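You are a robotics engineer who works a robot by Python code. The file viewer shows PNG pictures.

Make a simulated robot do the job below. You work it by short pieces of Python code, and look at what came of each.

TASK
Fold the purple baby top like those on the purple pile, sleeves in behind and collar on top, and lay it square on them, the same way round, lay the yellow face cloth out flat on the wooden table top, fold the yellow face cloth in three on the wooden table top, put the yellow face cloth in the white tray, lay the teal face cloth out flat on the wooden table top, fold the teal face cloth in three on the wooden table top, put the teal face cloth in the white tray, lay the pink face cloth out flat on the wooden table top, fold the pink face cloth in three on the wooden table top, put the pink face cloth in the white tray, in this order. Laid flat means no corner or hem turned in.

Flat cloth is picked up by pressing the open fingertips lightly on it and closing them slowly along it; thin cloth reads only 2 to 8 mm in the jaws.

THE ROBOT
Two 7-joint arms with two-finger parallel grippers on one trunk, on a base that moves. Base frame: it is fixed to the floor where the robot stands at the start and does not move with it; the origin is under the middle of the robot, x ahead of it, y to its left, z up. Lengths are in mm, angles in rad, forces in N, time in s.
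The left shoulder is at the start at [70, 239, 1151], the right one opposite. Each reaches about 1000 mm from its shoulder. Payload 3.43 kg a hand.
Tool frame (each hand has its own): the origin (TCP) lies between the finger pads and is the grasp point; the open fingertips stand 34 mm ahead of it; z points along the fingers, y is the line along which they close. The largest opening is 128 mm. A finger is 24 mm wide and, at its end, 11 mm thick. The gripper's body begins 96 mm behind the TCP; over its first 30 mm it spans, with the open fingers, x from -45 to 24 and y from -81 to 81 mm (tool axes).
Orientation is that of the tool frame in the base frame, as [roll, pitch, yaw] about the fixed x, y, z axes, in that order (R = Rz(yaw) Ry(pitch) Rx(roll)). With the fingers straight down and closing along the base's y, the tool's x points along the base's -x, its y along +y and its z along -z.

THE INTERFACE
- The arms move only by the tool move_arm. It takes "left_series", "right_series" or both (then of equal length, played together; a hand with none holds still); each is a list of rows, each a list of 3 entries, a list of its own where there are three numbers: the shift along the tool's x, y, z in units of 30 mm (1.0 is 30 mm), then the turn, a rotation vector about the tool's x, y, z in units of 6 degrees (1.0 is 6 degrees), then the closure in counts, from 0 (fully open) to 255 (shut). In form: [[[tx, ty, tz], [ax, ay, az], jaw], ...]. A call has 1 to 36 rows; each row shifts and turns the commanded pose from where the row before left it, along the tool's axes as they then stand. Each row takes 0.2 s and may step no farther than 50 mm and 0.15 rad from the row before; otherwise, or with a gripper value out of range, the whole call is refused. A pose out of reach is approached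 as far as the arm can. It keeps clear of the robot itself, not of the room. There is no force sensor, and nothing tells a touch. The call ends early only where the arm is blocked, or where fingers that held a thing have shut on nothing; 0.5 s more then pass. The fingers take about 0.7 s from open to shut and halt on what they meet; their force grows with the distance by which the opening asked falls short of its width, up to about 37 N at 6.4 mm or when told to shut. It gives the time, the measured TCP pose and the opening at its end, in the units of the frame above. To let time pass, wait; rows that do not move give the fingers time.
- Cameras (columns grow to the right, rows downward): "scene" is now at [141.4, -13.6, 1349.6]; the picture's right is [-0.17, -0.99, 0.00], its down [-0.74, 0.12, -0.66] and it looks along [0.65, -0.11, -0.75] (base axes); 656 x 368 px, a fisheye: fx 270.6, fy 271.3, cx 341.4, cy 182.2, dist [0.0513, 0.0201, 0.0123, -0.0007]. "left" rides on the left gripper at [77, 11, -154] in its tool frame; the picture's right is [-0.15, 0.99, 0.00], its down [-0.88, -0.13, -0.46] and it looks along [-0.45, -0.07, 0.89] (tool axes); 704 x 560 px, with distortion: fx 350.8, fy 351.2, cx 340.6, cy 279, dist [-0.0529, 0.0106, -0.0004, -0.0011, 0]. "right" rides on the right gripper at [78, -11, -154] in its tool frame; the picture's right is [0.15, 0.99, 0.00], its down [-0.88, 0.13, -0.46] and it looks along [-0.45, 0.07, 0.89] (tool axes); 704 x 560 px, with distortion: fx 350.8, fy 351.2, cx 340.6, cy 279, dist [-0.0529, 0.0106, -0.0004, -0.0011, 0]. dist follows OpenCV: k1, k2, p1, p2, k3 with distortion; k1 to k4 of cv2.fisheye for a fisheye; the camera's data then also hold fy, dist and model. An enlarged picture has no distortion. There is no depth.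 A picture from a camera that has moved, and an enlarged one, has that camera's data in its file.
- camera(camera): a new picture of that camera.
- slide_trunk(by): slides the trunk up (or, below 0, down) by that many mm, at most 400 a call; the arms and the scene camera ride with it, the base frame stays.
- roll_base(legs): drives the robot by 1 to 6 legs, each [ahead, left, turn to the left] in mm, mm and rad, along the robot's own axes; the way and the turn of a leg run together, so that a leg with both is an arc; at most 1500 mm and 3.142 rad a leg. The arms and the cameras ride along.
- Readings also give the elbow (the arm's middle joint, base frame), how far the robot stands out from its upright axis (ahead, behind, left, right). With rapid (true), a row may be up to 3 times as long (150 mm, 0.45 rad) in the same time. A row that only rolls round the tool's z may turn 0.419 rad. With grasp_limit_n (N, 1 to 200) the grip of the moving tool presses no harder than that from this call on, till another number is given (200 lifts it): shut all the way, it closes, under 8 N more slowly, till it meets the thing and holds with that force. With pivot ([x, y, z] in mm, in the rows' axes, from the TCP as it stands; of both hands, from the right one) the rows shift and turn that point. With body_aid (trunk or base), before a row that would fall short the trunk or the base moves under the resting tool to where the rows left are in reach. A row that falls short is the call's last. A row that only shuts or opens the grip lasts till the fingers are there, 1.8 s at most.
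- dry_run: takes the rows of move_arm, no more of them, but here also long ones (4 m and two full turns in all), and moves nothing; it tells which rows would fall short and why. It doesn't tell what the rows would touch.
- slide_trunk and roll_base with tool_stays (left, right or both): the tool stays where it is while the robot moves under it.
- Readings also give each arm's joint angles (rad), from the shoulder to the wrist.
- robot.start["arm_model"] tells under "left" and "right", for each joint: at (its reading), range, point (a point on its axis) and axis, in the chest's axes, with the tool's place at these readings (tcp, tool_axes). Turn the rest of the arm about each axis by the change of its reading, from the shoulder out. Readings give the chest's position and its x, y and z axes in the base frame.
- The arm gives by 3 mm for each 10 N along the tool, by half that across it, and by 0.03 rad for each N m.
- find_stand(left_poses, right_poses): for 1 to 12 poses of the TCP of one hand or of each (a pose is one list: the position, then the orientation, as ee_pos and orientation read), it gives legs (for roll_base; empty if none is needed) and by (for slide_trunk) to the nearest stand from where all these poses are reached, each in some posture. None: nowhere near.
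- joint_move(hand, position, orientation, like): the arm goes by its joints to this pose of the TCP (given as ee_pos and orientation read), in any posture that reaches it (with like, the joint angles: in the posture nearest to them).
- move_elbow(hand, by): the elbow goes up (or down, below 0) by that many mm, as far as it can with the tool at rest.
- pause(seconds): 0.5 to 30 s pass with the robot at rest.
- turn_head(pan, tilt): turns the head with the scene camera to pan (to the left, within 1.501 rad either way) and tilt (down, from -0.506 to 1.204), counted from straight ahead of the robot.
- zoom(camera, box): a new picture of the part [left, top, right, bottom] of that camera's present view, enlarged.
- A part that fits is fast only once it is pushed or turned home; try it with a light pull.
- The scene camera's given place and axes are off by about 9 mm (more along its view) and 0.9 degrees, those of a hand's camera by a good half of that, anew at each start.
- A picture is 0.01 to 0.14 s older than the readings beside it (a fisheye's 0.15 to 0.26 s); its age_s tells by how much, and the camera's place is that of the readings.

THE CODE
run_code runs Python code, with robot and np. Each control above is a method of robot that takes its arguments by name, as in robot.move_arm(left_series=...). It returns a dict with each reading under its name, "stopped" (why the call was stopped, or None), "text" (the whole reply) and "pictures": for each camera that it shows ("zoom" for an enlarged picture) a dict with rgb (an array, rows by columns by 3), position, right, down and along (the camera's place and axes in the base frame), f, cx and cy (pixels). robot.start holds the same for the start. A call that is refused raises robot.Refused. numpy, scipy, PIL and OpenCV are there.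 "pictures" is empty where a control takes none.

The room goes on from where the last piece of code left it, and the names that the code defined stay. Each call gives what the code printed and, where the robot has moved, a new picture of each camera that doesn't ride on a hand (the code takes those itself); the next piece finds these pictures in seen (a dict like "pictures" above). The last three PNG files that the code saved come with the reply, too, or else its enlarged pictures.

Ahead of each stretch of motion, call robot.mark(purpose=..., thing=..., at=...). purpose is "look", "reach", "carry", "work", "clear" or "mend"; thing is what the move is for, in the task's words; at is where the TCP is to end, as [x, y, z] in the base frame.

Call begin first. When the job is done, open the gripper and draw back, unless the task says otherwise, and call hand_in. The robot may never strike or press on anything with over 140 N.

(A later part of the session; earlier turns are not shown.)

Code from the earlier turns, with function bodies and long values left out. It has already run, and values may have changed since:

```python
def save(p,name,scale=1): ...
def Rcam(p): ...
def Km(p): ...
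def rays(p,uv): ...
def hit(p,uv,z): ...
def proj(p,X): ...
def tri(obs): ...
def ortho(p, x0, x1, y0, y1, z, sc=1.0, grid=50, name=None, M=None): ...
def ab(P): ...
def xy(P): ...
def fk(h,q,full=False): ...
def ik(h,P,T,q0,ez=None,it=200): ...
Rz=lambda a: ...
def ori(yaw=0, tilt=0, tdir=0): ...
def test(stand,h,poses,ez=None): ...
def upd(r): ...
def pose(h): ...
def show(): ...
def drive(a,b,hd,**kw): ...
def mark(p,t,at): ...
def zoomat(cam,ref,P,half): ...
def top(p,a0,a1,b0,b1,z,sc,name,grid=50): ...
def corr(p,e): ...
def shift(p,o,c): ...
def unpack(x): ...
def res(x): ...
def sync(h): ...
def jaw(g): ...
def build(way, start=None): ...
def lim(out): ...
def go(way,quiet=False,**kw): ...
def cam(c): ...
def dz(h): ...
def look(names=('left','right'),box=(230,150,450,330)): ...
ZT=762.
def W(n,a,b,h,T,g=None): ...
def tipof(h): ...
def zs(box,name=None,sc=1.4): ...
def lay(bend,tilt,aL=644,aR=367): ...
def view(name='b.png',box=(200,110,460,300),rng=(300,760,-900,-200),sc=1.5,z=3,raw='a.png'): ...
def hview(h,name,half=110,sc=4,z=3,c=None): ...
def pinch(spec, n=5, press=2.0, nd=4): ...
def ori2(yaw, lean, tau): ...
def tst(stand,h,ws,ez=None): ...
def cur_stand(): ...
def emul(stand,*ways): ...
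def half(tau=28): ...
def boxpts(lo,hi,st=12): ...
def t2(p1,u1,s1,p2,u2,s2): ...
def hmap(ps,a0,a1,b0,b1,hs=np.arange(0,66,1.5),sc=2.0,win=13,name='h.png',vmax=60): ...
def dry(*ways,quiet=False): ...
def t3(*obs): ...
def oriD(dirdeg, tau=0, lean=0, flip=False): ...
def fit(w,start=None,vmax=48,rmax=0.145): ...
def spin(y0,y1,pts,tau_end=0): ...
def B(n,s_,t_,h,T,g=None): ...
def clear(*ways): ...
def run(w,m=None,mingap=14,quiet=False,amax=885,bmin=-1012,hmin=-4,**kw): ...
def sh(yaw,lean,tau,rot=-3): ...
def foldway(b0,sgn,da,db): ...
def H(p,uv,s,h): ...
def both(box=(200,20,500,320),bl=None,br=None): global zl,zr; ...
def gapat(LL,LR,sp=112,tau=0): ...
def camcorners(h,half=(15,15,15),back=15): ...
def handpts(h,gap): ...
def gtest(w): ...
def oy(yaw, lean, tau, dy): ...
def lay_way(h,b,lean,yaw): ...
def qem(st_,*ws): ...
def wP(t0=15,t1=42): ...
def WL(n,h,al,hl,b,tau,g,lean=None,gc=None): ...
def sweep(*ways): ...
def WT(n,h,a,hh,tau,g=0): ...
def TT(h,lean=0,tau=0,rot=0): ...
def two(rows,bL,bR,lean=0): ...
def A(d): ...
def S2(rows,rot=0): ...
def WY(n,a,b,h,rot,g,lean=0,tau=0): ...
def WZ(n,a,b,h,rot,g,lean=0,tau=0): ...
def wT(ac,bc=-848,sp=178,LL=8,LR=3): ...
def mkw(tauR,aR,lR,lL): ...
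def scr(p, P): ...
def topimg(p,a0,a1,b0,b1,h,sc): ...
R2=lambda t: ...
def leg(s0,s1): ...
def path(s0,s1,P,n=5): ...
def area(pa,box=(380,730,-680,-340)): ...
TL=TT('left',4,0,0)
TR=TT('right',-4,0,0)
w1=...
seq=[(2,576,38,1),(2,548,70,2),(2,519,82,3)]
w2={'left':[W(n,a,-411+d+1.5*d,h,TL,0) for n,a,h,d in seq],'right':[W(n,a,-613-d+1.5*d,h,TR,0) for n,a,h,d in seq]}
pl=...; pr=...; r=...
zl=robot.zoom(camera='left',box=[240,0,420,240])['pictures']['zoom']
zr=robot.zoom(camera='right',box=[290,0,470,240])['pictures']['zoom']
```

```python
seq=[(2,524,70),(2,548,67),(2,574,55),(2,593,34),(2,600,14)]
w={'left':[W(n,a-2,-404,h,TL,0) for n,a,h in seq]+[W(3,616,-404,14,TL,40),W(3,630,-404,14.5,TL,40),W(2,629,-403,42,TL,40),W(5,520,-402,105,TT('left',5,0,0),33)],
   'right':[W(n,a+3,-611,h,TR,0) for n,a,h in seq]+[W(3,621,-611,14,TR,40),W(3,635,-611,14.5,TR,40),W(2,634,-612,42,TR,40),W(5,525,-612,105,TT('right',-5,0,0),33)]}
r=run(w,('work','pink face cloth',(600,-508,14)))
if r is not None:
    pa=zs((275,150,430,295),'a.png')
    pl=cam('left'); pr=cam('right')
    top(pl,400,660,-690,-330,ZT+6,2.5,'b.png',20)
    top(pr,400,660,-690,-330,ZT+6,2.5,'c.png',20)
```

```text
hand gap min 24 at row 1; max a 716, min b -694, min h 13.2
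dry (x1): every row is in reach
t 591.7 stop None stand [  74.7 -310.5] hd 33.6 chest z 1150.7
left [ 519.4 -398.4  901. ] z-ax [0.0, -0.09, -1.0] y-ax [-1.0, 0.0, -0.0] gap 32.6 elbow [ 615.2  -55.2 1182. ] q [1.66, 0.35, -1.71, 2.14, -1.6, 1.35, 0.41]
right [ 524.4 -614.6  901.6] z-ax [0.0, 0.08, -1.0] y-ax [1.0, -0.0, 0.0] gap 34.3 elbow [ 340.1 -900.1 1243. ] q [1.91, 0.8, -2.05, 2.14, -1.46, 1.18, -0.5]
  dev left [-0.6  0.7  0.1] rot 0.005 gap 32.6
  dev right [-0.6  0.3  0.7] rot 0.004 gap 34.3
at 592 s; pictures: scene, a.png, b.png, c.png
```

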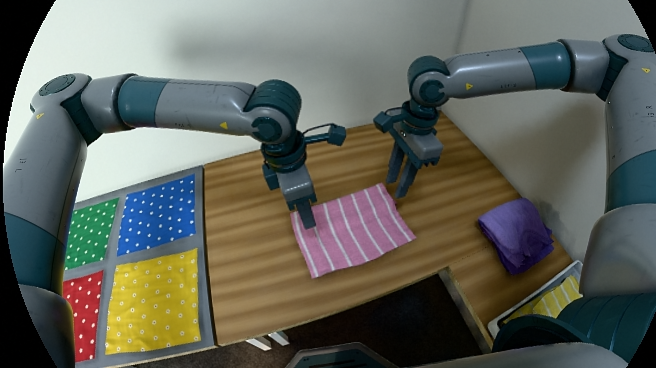

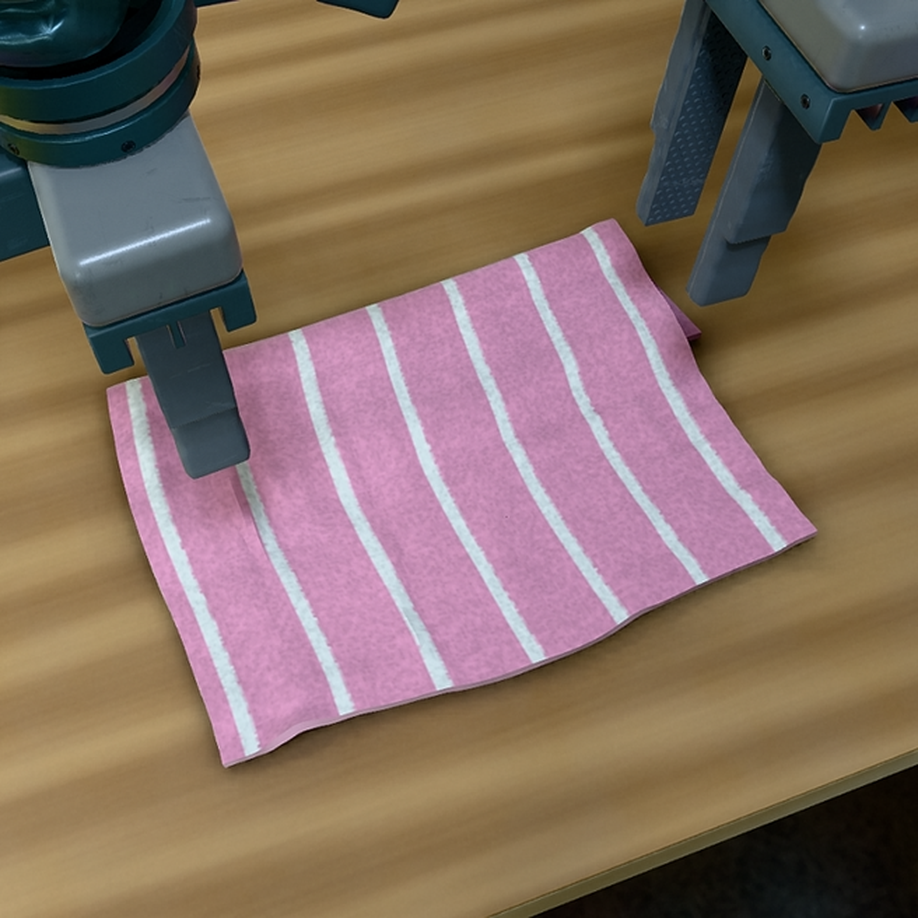

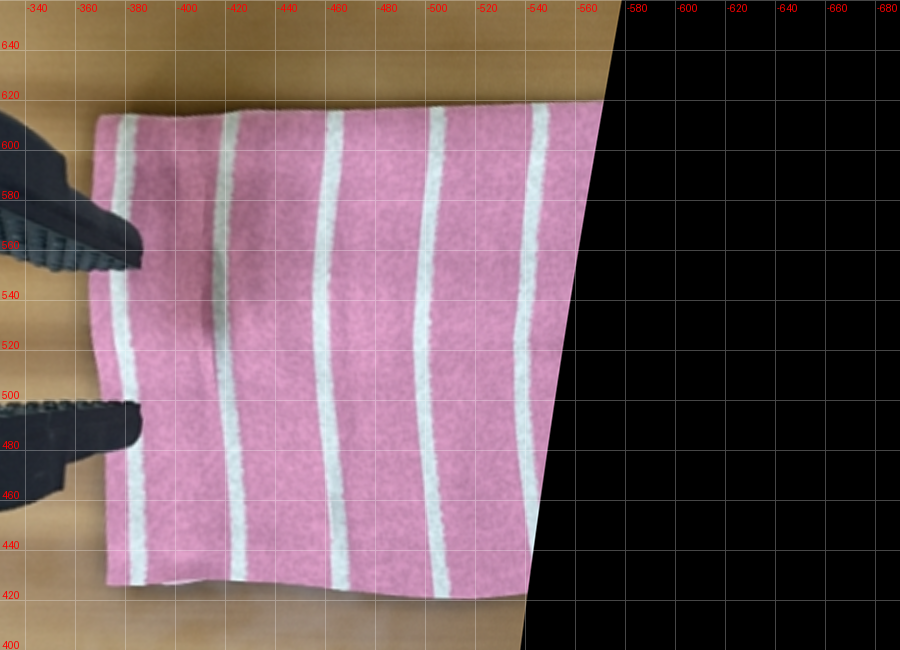

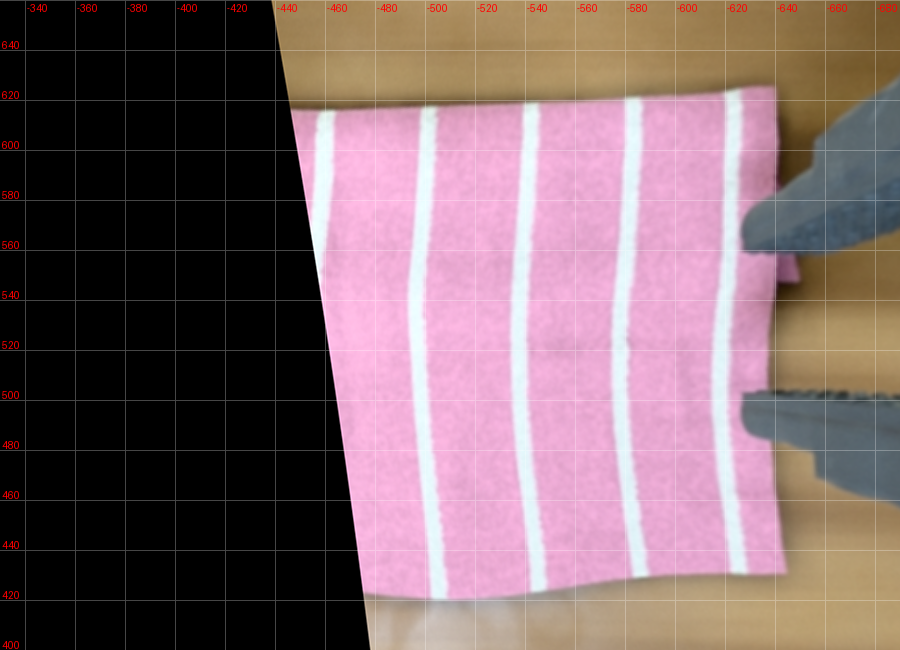

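```python
TL3=TT('left',4,3,0); TR3=TT('right',-4,3,0); TL6=TT('left',4,6,0); TR6=TT('right',-4,6,0)
w1={'left':[W(3,518,-404,32,TL3,34),W(2,518,-405,10,TL3,34),W(2,518,-405,1.5,TL3,34),W(1,518,-405,1.5,TL3,34),W(6,531,-405,1.5,TL6,0)],
    'right':[W(3,523,-608,32,TR3,34),W(2,523,-607,10,TR3,34),W(2,523,-607,1.5,TR3,34),W(1,523,-607,1.5,TR3,34),W(6,536,-607,1.5,TR6,0)]}
seq=[(2,540,40,1),(2,556,73,2),(2,582,90,3),(2,606,92,3)]
w2={'left':[W(n,a,-405+d,h,TL,0) for n,a,h,d in seq],'right':[W(n,a+6,-607-d,h,TR,0) for n,a,h,d in seq]}
r=run(w1,('reach','pink face cloth',(533,-506,2)))
if r is not None and min(r['left_finger_gap'],r['right_finger_gap'])>2.5:
    r=run(w2,('work','pink face cloth',(609,-506,92)))
    pa=zs((275,135,415,265),'a.png')
    pl=cam('left'); pr=cam('right'); save(pl,'b.png'); save(pr,'c.png')
```

```text
hand gap min 19 at row 11; max a 606, min b -694, min h -0.8
dry (x1): every row is in reach
t 595.1 stop None stand [  74.7 -310.5] hd 33.6 chest z 1150.2
left [ 525.6 -402.4  799.1] z-ax [0.1, -0.07, -0.99] y-ax [-0.99, 0.0, -0.1] gap 5.5 elbow [ 617.3  -79.9 1121. ] q [1.52, 0.29, -1.86, 2.11, -1.9, 1.32, 0.49]
right [ 531.8 -609.3  798.9] z-ax [0.1, 0.07, -0.99] y-ax [0.99, 0.0, 0.1] gap 5.1 elbow [ 363.5 -893.8 1182. ] q [1.72, 0.76, -2.12, 2.14, -1.82, 1.04, -0.34]
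  dev left [-1.9  0.2  1.9] rot 0.004 gap 5.5
  dev right [-0.6  0.1  1.7] rot 0.004 gap 5.1
hand gap min 19 at row 0; max a 693, min b -687, min h -0.5
dry (x1): every row is in reach
t 597.4 stop None stand [  74.7 -310.5] hd 33.6 chest z 1150.9
left [ 605.4 -399.4  888.7] z-ax [0.01, -0.07, -1.0] y-ax [-1.0, 0.01, -0.01] gap 3.5 elbow [ 615.2  -48.1 1178. ] q [1.65, 0.37, -1.74, 1.9, -1.57, 1.35, 0.14]
right [ 611.2 -611.8  888.7] z-ax [0.0, 0.07, -1.0] y-ax [1.0, -0.0, 0.0] gap 4.8 elbow [ 388.9 -862.7 1233. ] q [1.84, 0.66, -2.03, 1.86, -1.4, 1.18, -0.65]
  dev left [-0.6  0.2  0.8] rot 0.008 gap 3.5
  dev right [-0.8  0.6  0.8] rot 0.004 gap 4.8
at 598 s; pictures: scene, a.png, b.png, c.png
```

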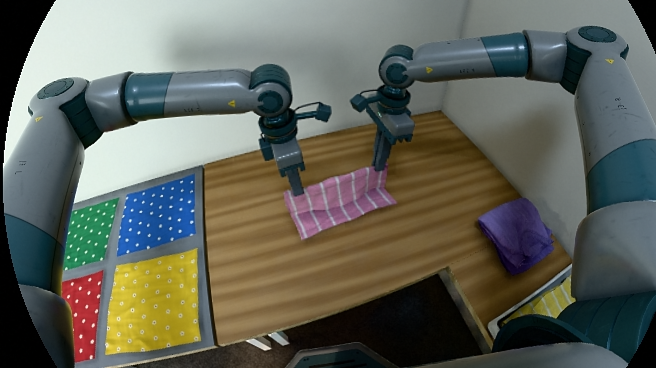

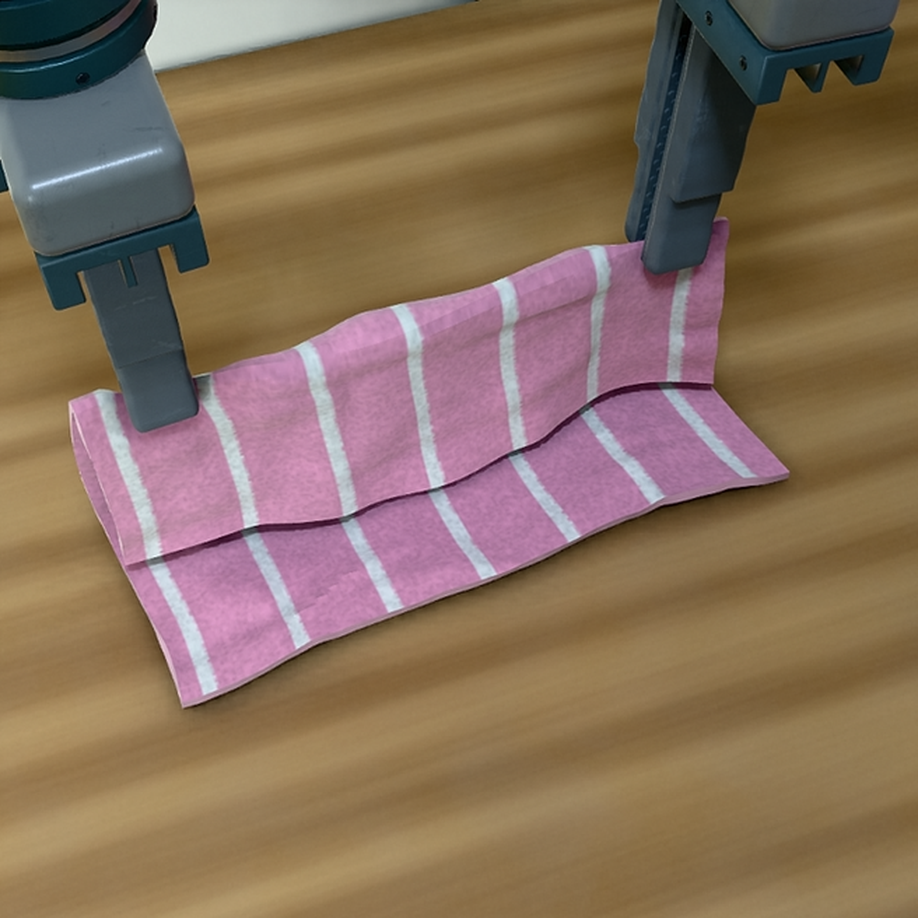

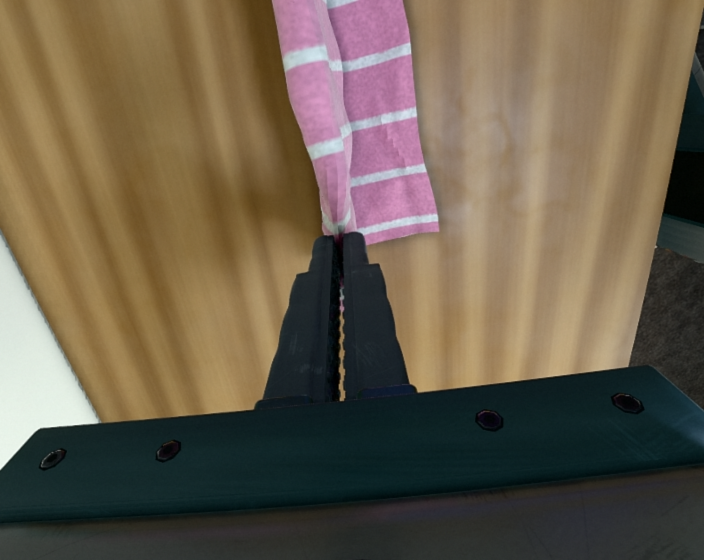

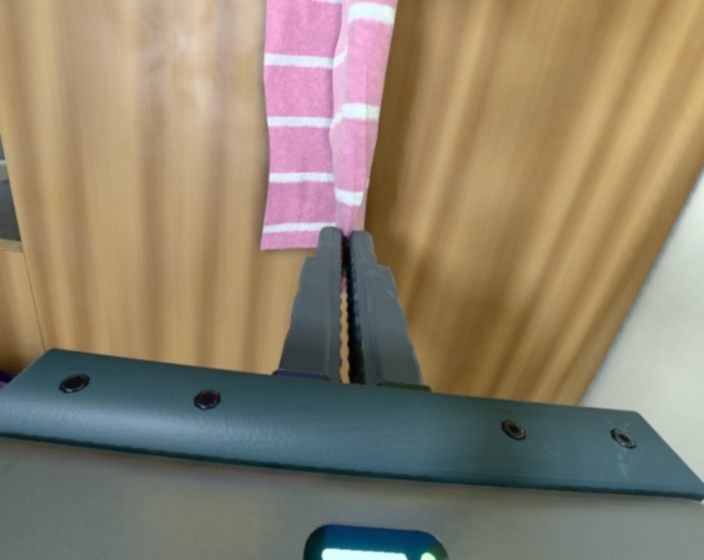

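```python
for uv in [(438,232),(426,168),(416,113),(410,48)]: print('hem1 L',H(pl,uv,1,3))
for uv in [(260,249),(269,178),(267,121),(264,60)]: print('hem1 R',H(pr,uv,1,3))
print('hang s4',t3((pl,(341,67),1),(pr,(335,63),1)), t3((pl,(341,67),1),(pa,(436,486),1.4)))
print('hang s3',t3((pl,(351,128),1),(pa,(348,516),1.4)))
print('hang s5',t3((pr,(332,122),1),(pa,(518,448),1.4)))
print('hang s6',t3((pr,(335,178),1),(pa,(592,400),1.4)))
print('top s4',t3((pl,(284,63),1),(pr,(395,15),1)))
print('hem1 s4',t3((pl,(410,48),1),(pr,(264,60),1)),t3((pl,(410,48),1),(pa,(488,577),1.4)))
```

```text
hem1 L [ 530. -377.]
hem1 L [ 536. -429.]
hem1 L [ 541. -469.]
hem1 L [ 542. -511.]
hem1 R [ 547. -651.]
hem1 R [ 551. -591.]
hem1 R [ 546. -550.]
hem1 R [ 542. -510.]
hang s4 (array([ 591.3, -505.6,    7.6]), [0.4, 0.4]) (array([ 591. , -504.9,   11.4]), [0.2, 0.2])
hang s3 (array([ 589.7, -465.5,   11.1]), [0.0, 0.0])
hang s5 (array([ 594.9, -543.6,   14.8]), [0.4, 0.4])
hang s6 (array([ 602.3, -580.8,   22.4]), [0.7, 0.7])
top s4 (array([ 617.9, -497. ,  101.2]), [0.5, 0.5])
hem1 s4 (array([ 542.6, -510.3,    6.8]), [0.2, 0.2]) (array([ 543.2, -509.4,    9.1]), [0.5, 0.5])
at 598 s; pictures: none, as the robot has not moved
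```

```python
seq=[(2,620,93),(1,615,84),(2,588,80),(2,562,66),(2,542,43),(2,532,19)]
w={'left':[W(n,a,-402,h,TL,0) for n,a,h in seq],'right':[W(n,a+(7 if i<2 else 11),-611,h,TR,0) for i,(n,a,h) in enumerate(seq)]}
r=run(w,('work','pink face cloth',(537,-506,19)))
if r is not None:
    pa=zs((275,150,415,280),'a.png')
    pl=cam('left'); pr=cam('right'); save(pl,'b.png'); save(pr,'c.png')
```

```text
hand gap min 25 at row 0; max a 708, min b -688, min h 18.2
dry (x1): every row is in reach
t 601.4 stop None stand [  74.7 -310.5] hd 33.6 chest z 1150.6
left [ 531.  -399.9  815.2] z-ax [0.0, -0.07, -1.0] y-ax [-1.0, 0.0, -0.0] gap 3.5 elbow [ 617.3  -64.3 1126. ] q [1.53, 0.33, -1.81, 2.06, -1.76, 1.3, 0.38]
right [ 541.9 -612.9  815.8] z-ax [-0.0, 0.07, -1.0] y-ax [1.0, -0.0, -0.0] gap 4.8 elbow [ 371.2 -886.  1195. ] q [1.75, 0.73, -2.1, 2.05, -1.61, 1.08, -0.48]
  dev left [-1.  -0.2  0.3] rot 0.004 gap 3.5
  dev right [-1.1  0.5  0.9] rot 0.002 gap 4.8
at 601 s; pictures: scene, a.png, b.png, c.png
```

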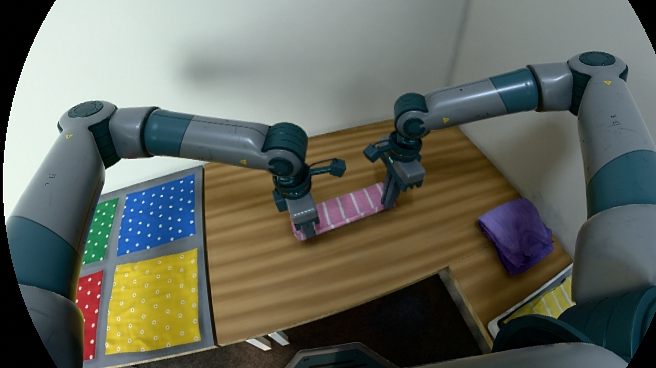

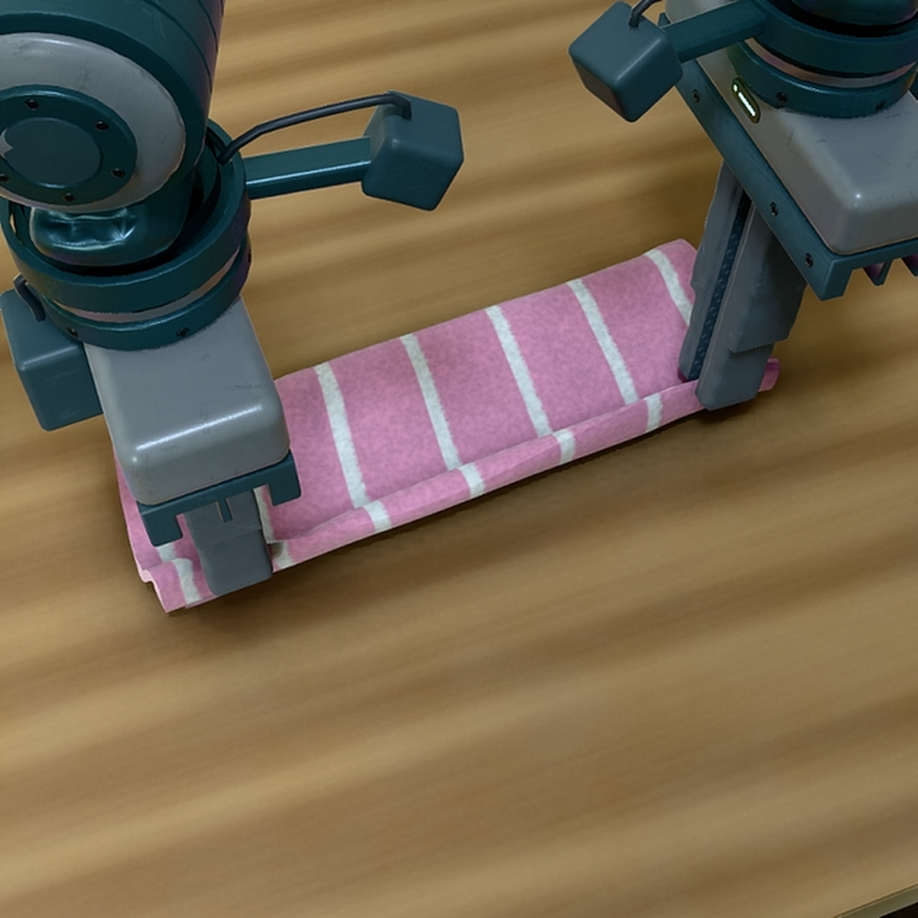

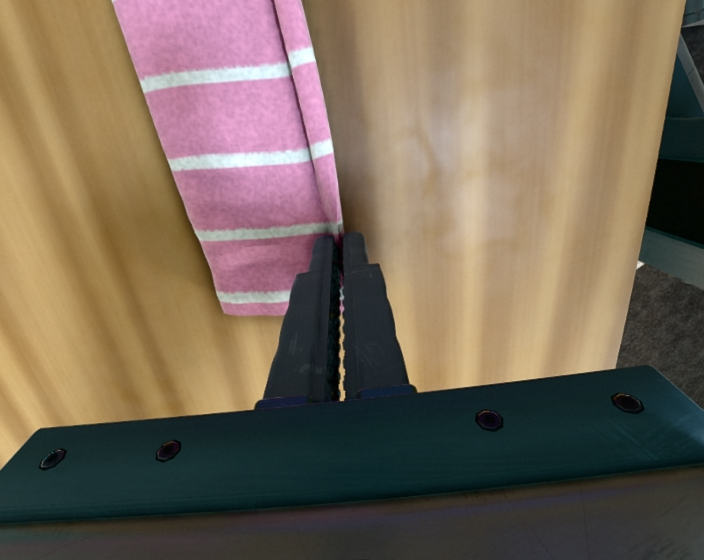

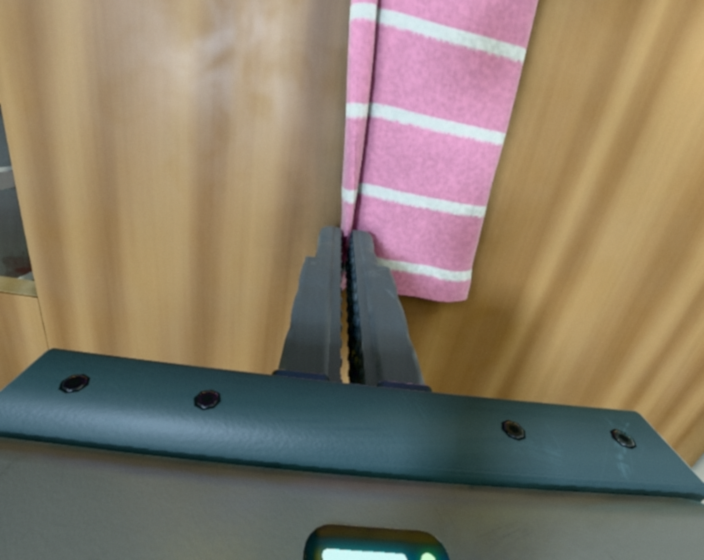

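```python
w={'left':[W(3,513,-402,17.5,TL,40),W(3,498,-402,17.5,TL,40),W(2,499,-401,45,TL,44),WY(16,566,-397,100,0,48,3,0)],
   'right':[W(3,524,-611,17.5,TR,40),W(3,509,-611,17.5,TR,40),W(2,510,-612,45,TR,44),WZ(16,576,-615,100,0,48,-3,0)]}
r=run(w,('clear','pink face cloth',(571,-506,100)))
if r is not None:
    robot.pause(seconds=1.0)
    pa=zs((275,150,415,280),'a.png')
    pl=cam('left'); pr=cam('right')
    top(pl,490,660,-675,-345,ZT+12,2.8,'b.png',20)
    top(pr,490,660,-675,-345,ZT+12,2.8,'c.png',20)
```

```text
hand gap min 27 at row 4; max a 682, min b -718, min h 16.7
dry (x1): every row is in reach
t 606.8 stop None stand [  74.7 -310.5] hd 33.6 chest z 1150.3
left [ 564.9 -394.5  896.3] z-ax [0.0, -0.06, -1.0] y-ax [-0.0, 1.0, -0.06] gap 47.5 elbow [ 614.5  -50.2 1191. ] q [1.68, 0.36, -1.75, 2.01, -1.55, 1.34, -1.31]
right [ 575.4 -616.4  896.9] z-ax [0.0, 0.05, -1.0] y-ax [0.0, -1.0, -0.05] gap 48.8 elbow [ 369.8 -873.3 1253. ] q [1.92, 0.7, -2.09, 1.98, -1.42, 1.15, 0.99]
  dev left [-1.1  0.7  0.3] rot 0.003 gap 47.5
  dev right [-0.6  0.4  0.9] rot 0.006 gap 48.8
at 608 s; pictures: scene, a.png, b.png, c.png
```

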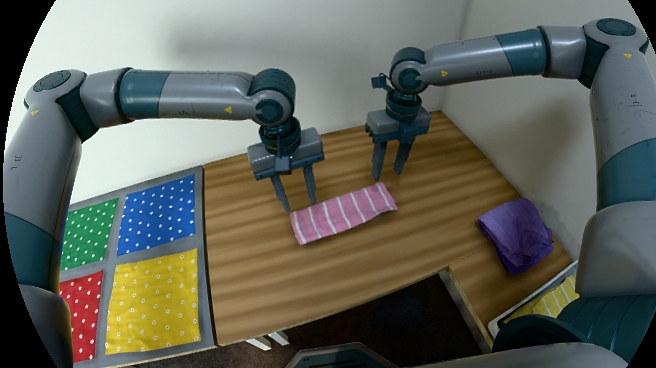

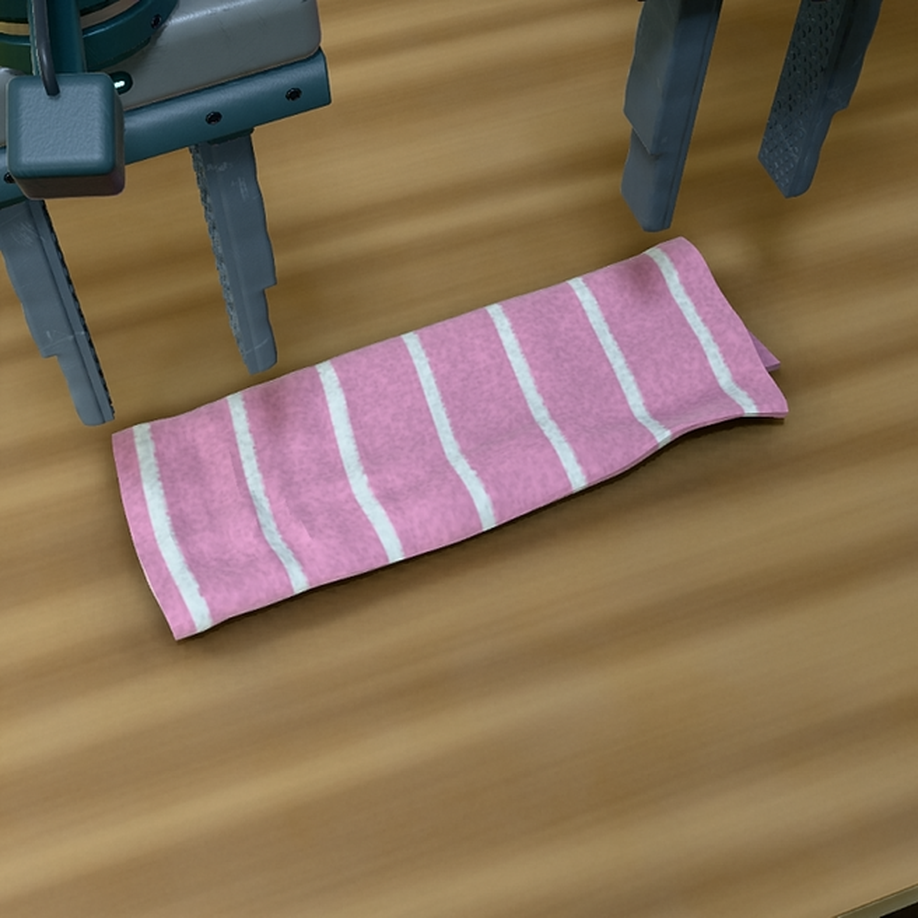

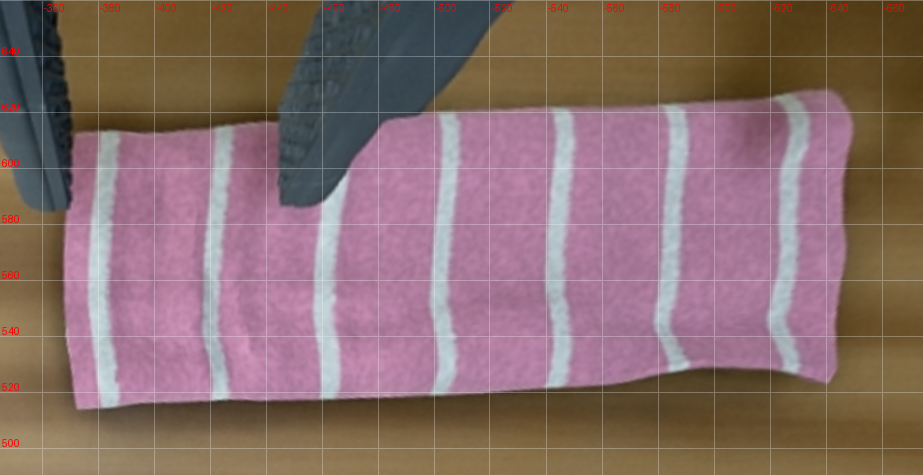

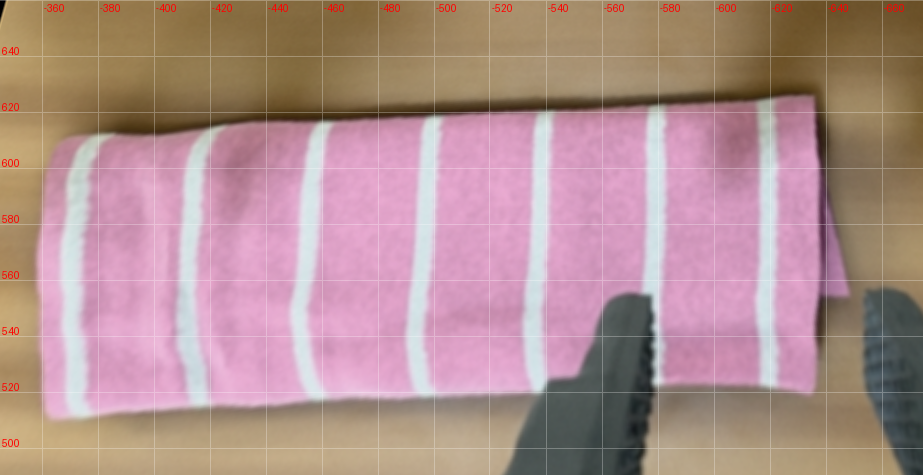

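```python
TL6=TT('left',4,6,2); TR6=TT('right',-4,6,0)
w1={'left':[W(16,523,-404,40,TL6,31),W(2,522,-405,12,TL6,31),W(2,522,-405,3.8,TL6,31),W(1,522,-405,3.8,TL6,31),W(6,534.5,-405,3.6,TL6,0)],
    'right':[W(16,533,-608,40,TR6,32),W(2,532,-607,12,TR6,32),W(2,532,-607,3.8,TR6,32),W(1,532,-607,3.8,TR6,32),W(6,545,-607,3.6,TR6,0)]}
seq=[(2,545,38,1),(2,563,67,2),(2,590,81,3),(2,617,82,3)]
w2={'left':[W(n,a,-405+d,h,TL,0) for n,a,h,d in seq],'right':[W(n,a+12+2*i,-607-d,h,TR,0) for i,(n,a,h,d) in enumerate(seq)]}
r=run(w1,('mend','pink face cloth',(540,-506,4)))
if r is not None:
    pz=robot.zoom(camera='left',box=[240,120,440,280])['pictures']['zoom']; save(pz,'b.png')
    pz=robot.zoom(camera='right',box=[240,120,440,280])['pictures']['zoom']; save(pz,'c.png')
    pa=zs((275,150,415,280),'a.png')
```

```text
hand gap min 19 at row 18; max a 682, min b -714, min h 0.1
dry (x1): every row is in reach
t 614.1 stop None stand [  74.7 -310.4] hd 33.6 chest z 1151.2
left [ 528.5 -403.5  801.6] z-ax [0.11, -0.07, -0.99] y-ax [-0.99, -0.03, -0.11] gap 4.6 elbow [ 616.6  -77.8 1114. ] q [1.5, 0.3, -1.83, 2.1, -1.91, 1.35, 0.52]
right [ 539.9 -609.   801.6] z-ax [0.1, 0.07, -0.99] y-ax [0.99, 0.0, 0.1] gap 4.4 elbow [ 369.8 -887.4 1193. ] q [1.75, 0.74, -2.16, 2.12, -1.79, 1.01, -0.35]
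  dev left [-2.4 -0.7  2.3] rot 0.005 gap 4.6
  dev right [-1.6  0.3  2.3] rot 0.005 gap 4.4
at 614 s; pictures: scene, b.png, c.png, a.png
```

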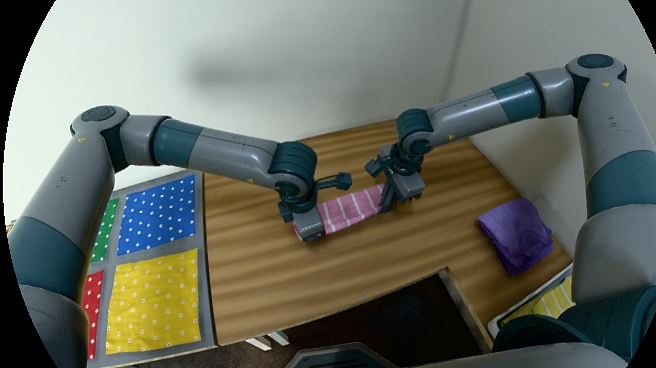

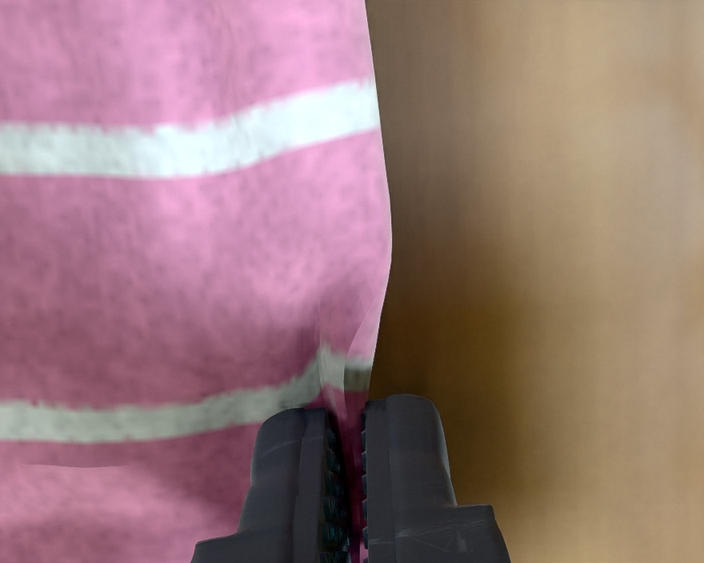

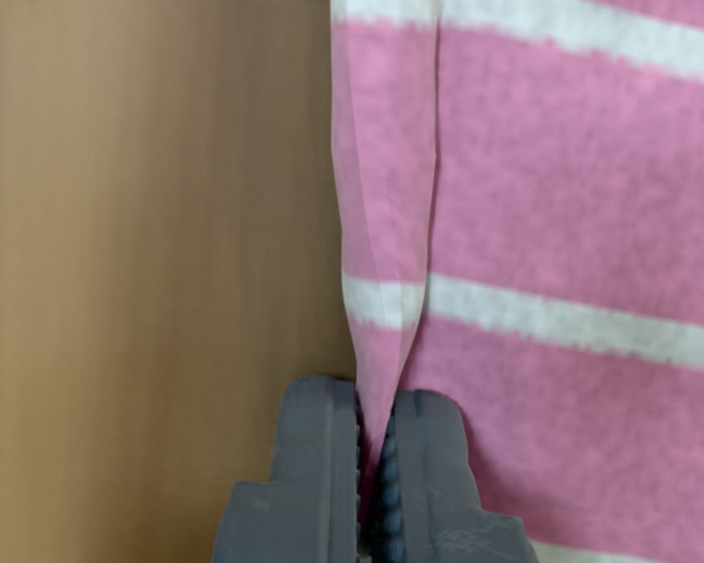

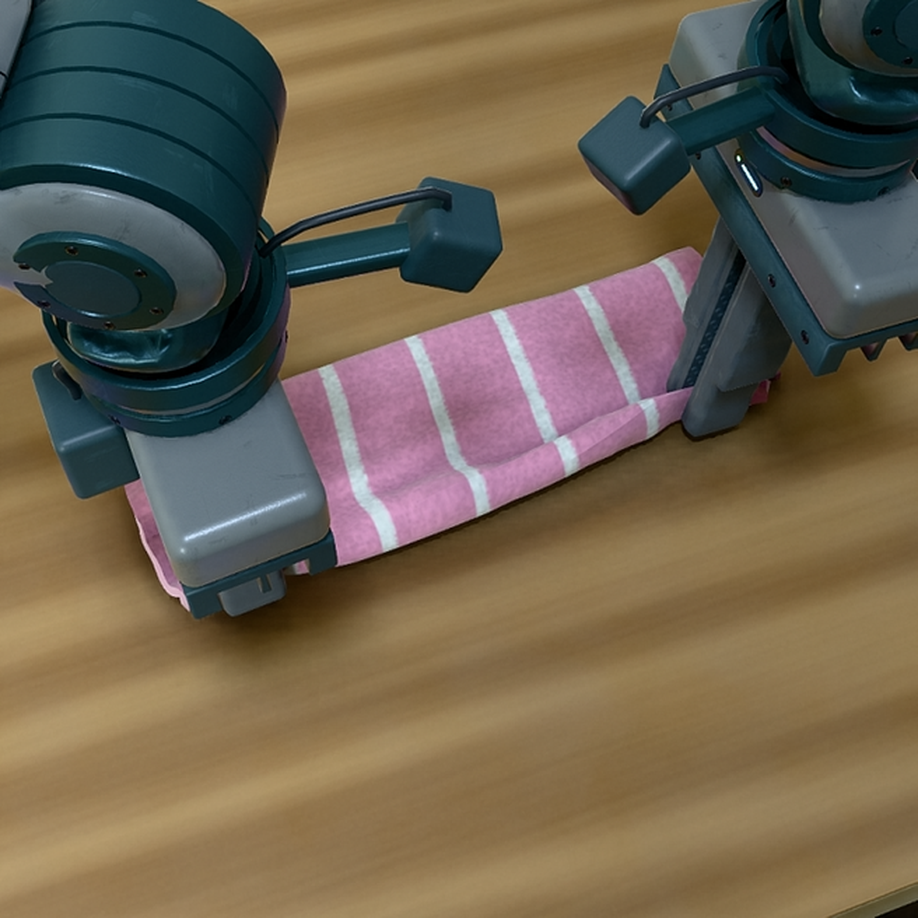

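```python
r=run(w2,('mend','pink face cloth',(626,-506,82)))
if r is not None:
    pa=zs((275,135,415,265),'a.png')
    pl=cam('left'); pr=cam('right'); save(pl,'b.png'); save(pr,'c.png')
```

```text
hand gap min 19 at row 0; max a 716, min b -687, min h 1.6
dry (x1): every row is in reach
t 616.2 stop None stand [  74.7 -310.5] hd 33.6 chest z 1150.7
left [ 616.2 -399.4  879.3] z-ax [-0.0, -0.07, -1.0] y-ax [-1.0, -0.0, 0.0] gap 4.4 elbow [ 615.2  -45.3 1164. ] q [1.61, 0.38, -1.72, 1.86, -1.58, 1.36, 0.11]
right [ 634.1 -611.1  879.4] z-ax [0.0, 0.07, -1.0] y-ax [1.0, -0.0, 0.0] gap 4.4 elbow [ 401.6 -848.5 1234. ] q [1.84, 0.61, -2.06, 1.77, -1.37, 1.15, -0.71]
  dev left [-0.8  0.2  1.4] rot 0.005 gap 4.4
  dev right [-0.9  1.3  1.5] rot 0.003 gap 4.4
at 617 s; pictures: scene, a.png, b.png, c.png
```

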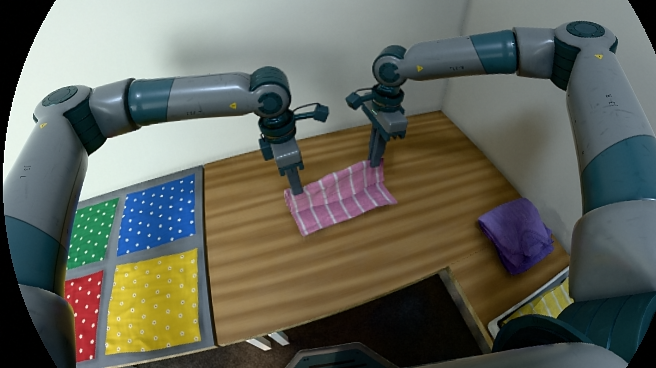

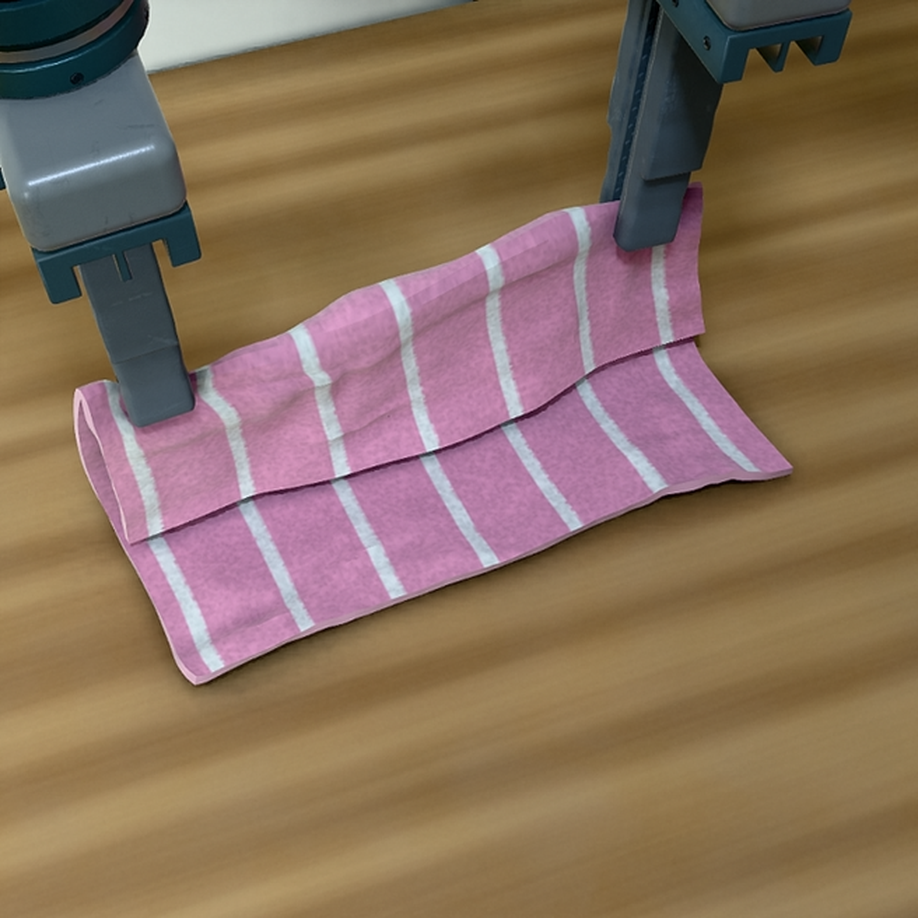

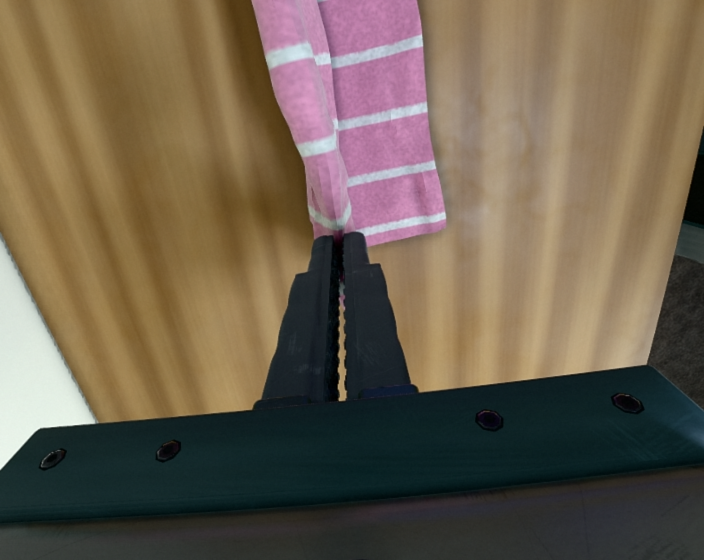

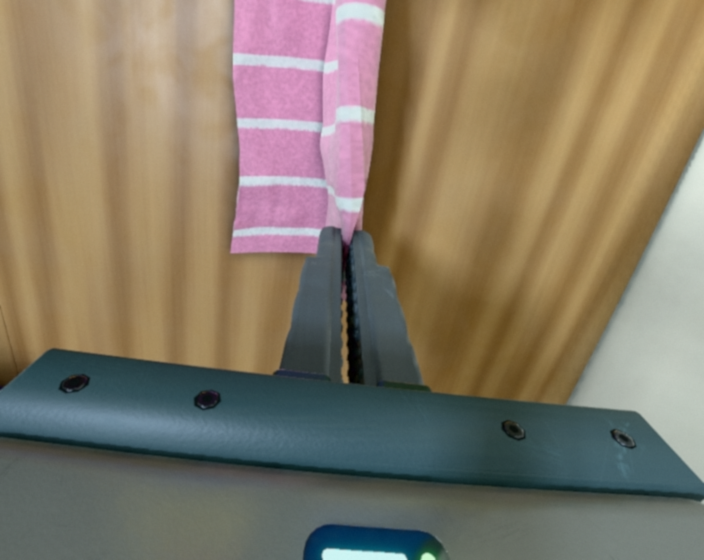

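```python
for uv in [(445,230),(435,165),(427,105),(422,41)]: print('hem1 L',H(pl,uv,1,3))
for uv in [(231,252),(239,181),(237,123),(233,59)]: print('hem1 R',H(pr,uv,1,3))
print('hang s4',t3((pl,(331,59),1),(pr,(323,66),1)), t3((pl,(331,59),1),(pa,(431,449),1.4)))
print('hang s3',t3((pl,(338,124),1),(pa,(343,476),1.4)))
print('hang s2',t3((pl,(348,183),1),(pa,(248,496),1.4)))
print('hang s5',t3((pr,(321,131),1),(pa,(516,416),1.4)))
print('hang s6',t3((pr,(327,187),1),(pa,(588,373),1.4)))
print('top s4',t3((pl,(268,60),1),(pr,(384,19),1)))
print(H(pa,(196,684),1.4,3),H(pa,(791,470),1.4,3),H(pa,(490,565),1.4,3))
p1=zs((278,185,318,240),'a.png')
```

```text
hem1 L [ 537. -382.]
hem1 L [ 542. -433.]
hem1 L [ 546. -474.]
hem1 L [ 547. -514.]
hem1 R [ 549. -653.]
hem1 R [ 553. -594.]
hem1 R [ 551. -553.]
hem1 R [ 546. -512.]
hang s4 (array([ 608.3, -510. ,   13. ]), [0.1, 0.1]) (array([ 608.2, -509.5,   13.6]), [0.5, 0.5])
hang s3 (array([ 609.5, -470.2,   11.2]), [0.2, 0.2])
hang s2 (array([ 608.4, -429.8,   17.9]), [0.9, 0.9])
hang s5 (array([ 612. , -549.9,   13.3]), [0.4, 0.4])
hang s6 (array([ 621.1, -587.4,   16.5]), [0.2, 0.2])
top s4 (array([ 636.5, -499.4,   94. ]), [0.8, 0.8])
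[ 541. -387.] [ 551. -652.] [ 552. -513.]
at 617 s; pictures: a.png
```

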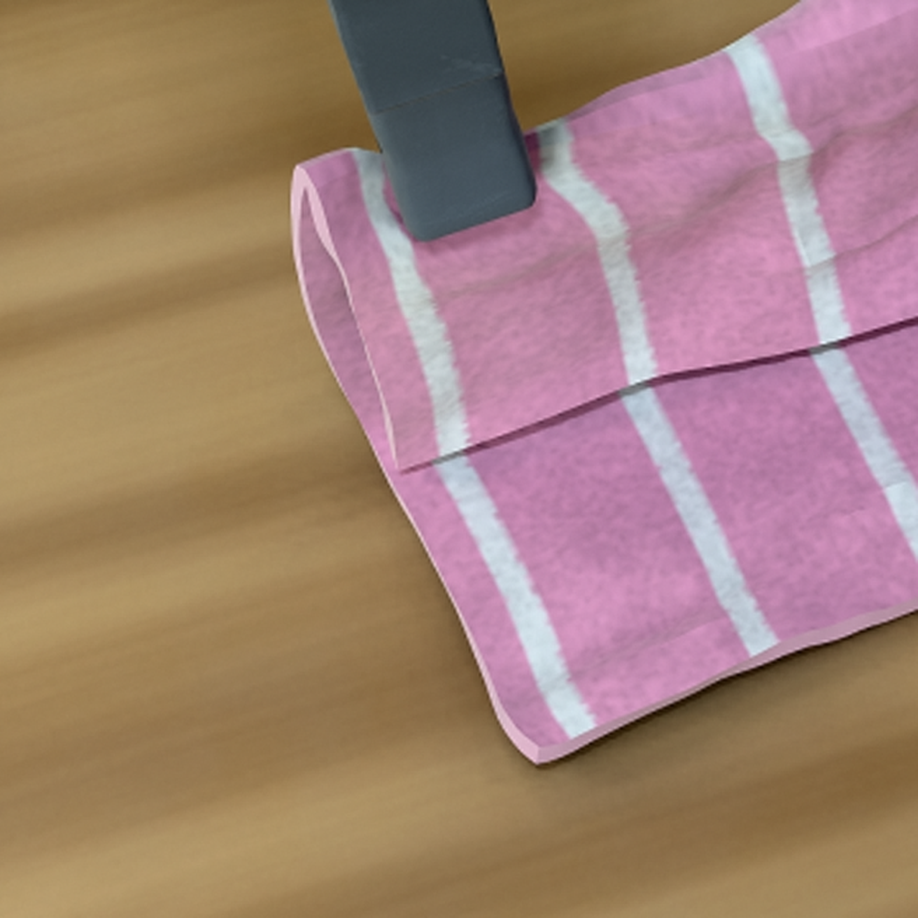

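```python
seq=[(1,627,82),(1,624,73),(2,600,70),(2,574,57),(2,555,37),(2,547,18)]
w={'left':[W(n,a,-404,h,TL,0) for n,a,h in seq]+[W(3,529,-404,18,TL,40),W(3,516,-404,18,TL,40),W(2,517,-403,45,TL,44)],
   'right':[W(n,a+16,-613,h,TR,0) for n,a,h in seq]+[W(3,545,-613,18,TR,40),W(3,532,-613,18,TR,40),W(2,533,-614,45,TR,44)]}
wA={k:v[:6] for k,v in w.items()}
r=run(wA,('mend','pink face cloth',(555,-508,18)))
if r is not None:
    pl=cam('left'); pr=cam('right')
    top(pl,490,660,-675,-345,ZT+12,2.8,'b.png',20)
    top(pr,490,660,-675,-345,ZT+12,2.8,'c.png',20)
    pa=zs((275,150,415,280),'a.png')
```

```text
hand gap min 27 at row 0; max a 724, min b -690, min h 17.2
dry (x1): every row is in reach
t 619.3 stop None stand [  74.7 -310.5] hd 33.6 chest z 1150.3
left [ 546.9 -402.7  815. ] z-ax [0.0, -0.07, -1.0] y-ax [-1.0, -0.0, -0.0] gap 4.4 elbow [ 615.9  -60.1 1120. ] q [1.51, 0.34, -1.78, 2.02, -1.75, 1.31, 0.33]
right [ 562.6 -614.8  815.1] z-ax [0.0, 0.07, -1.0] y-ax [1.0, -0.0, 0.0] gap 4.4 elbow [ 381.1 -876.1 1204. ] q [1.78, 0.7, -2.14, 1.99, -1.57, 1.04, -0.53]
  dev left [-0.1 -1.1  1.1] rot 0.005 gap 4.4
  dev right [-0.4  0.5  1.2] rot 0.004 gap 4.4
at 619 s; pictures: scene, b.png, c.png, a.png
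```

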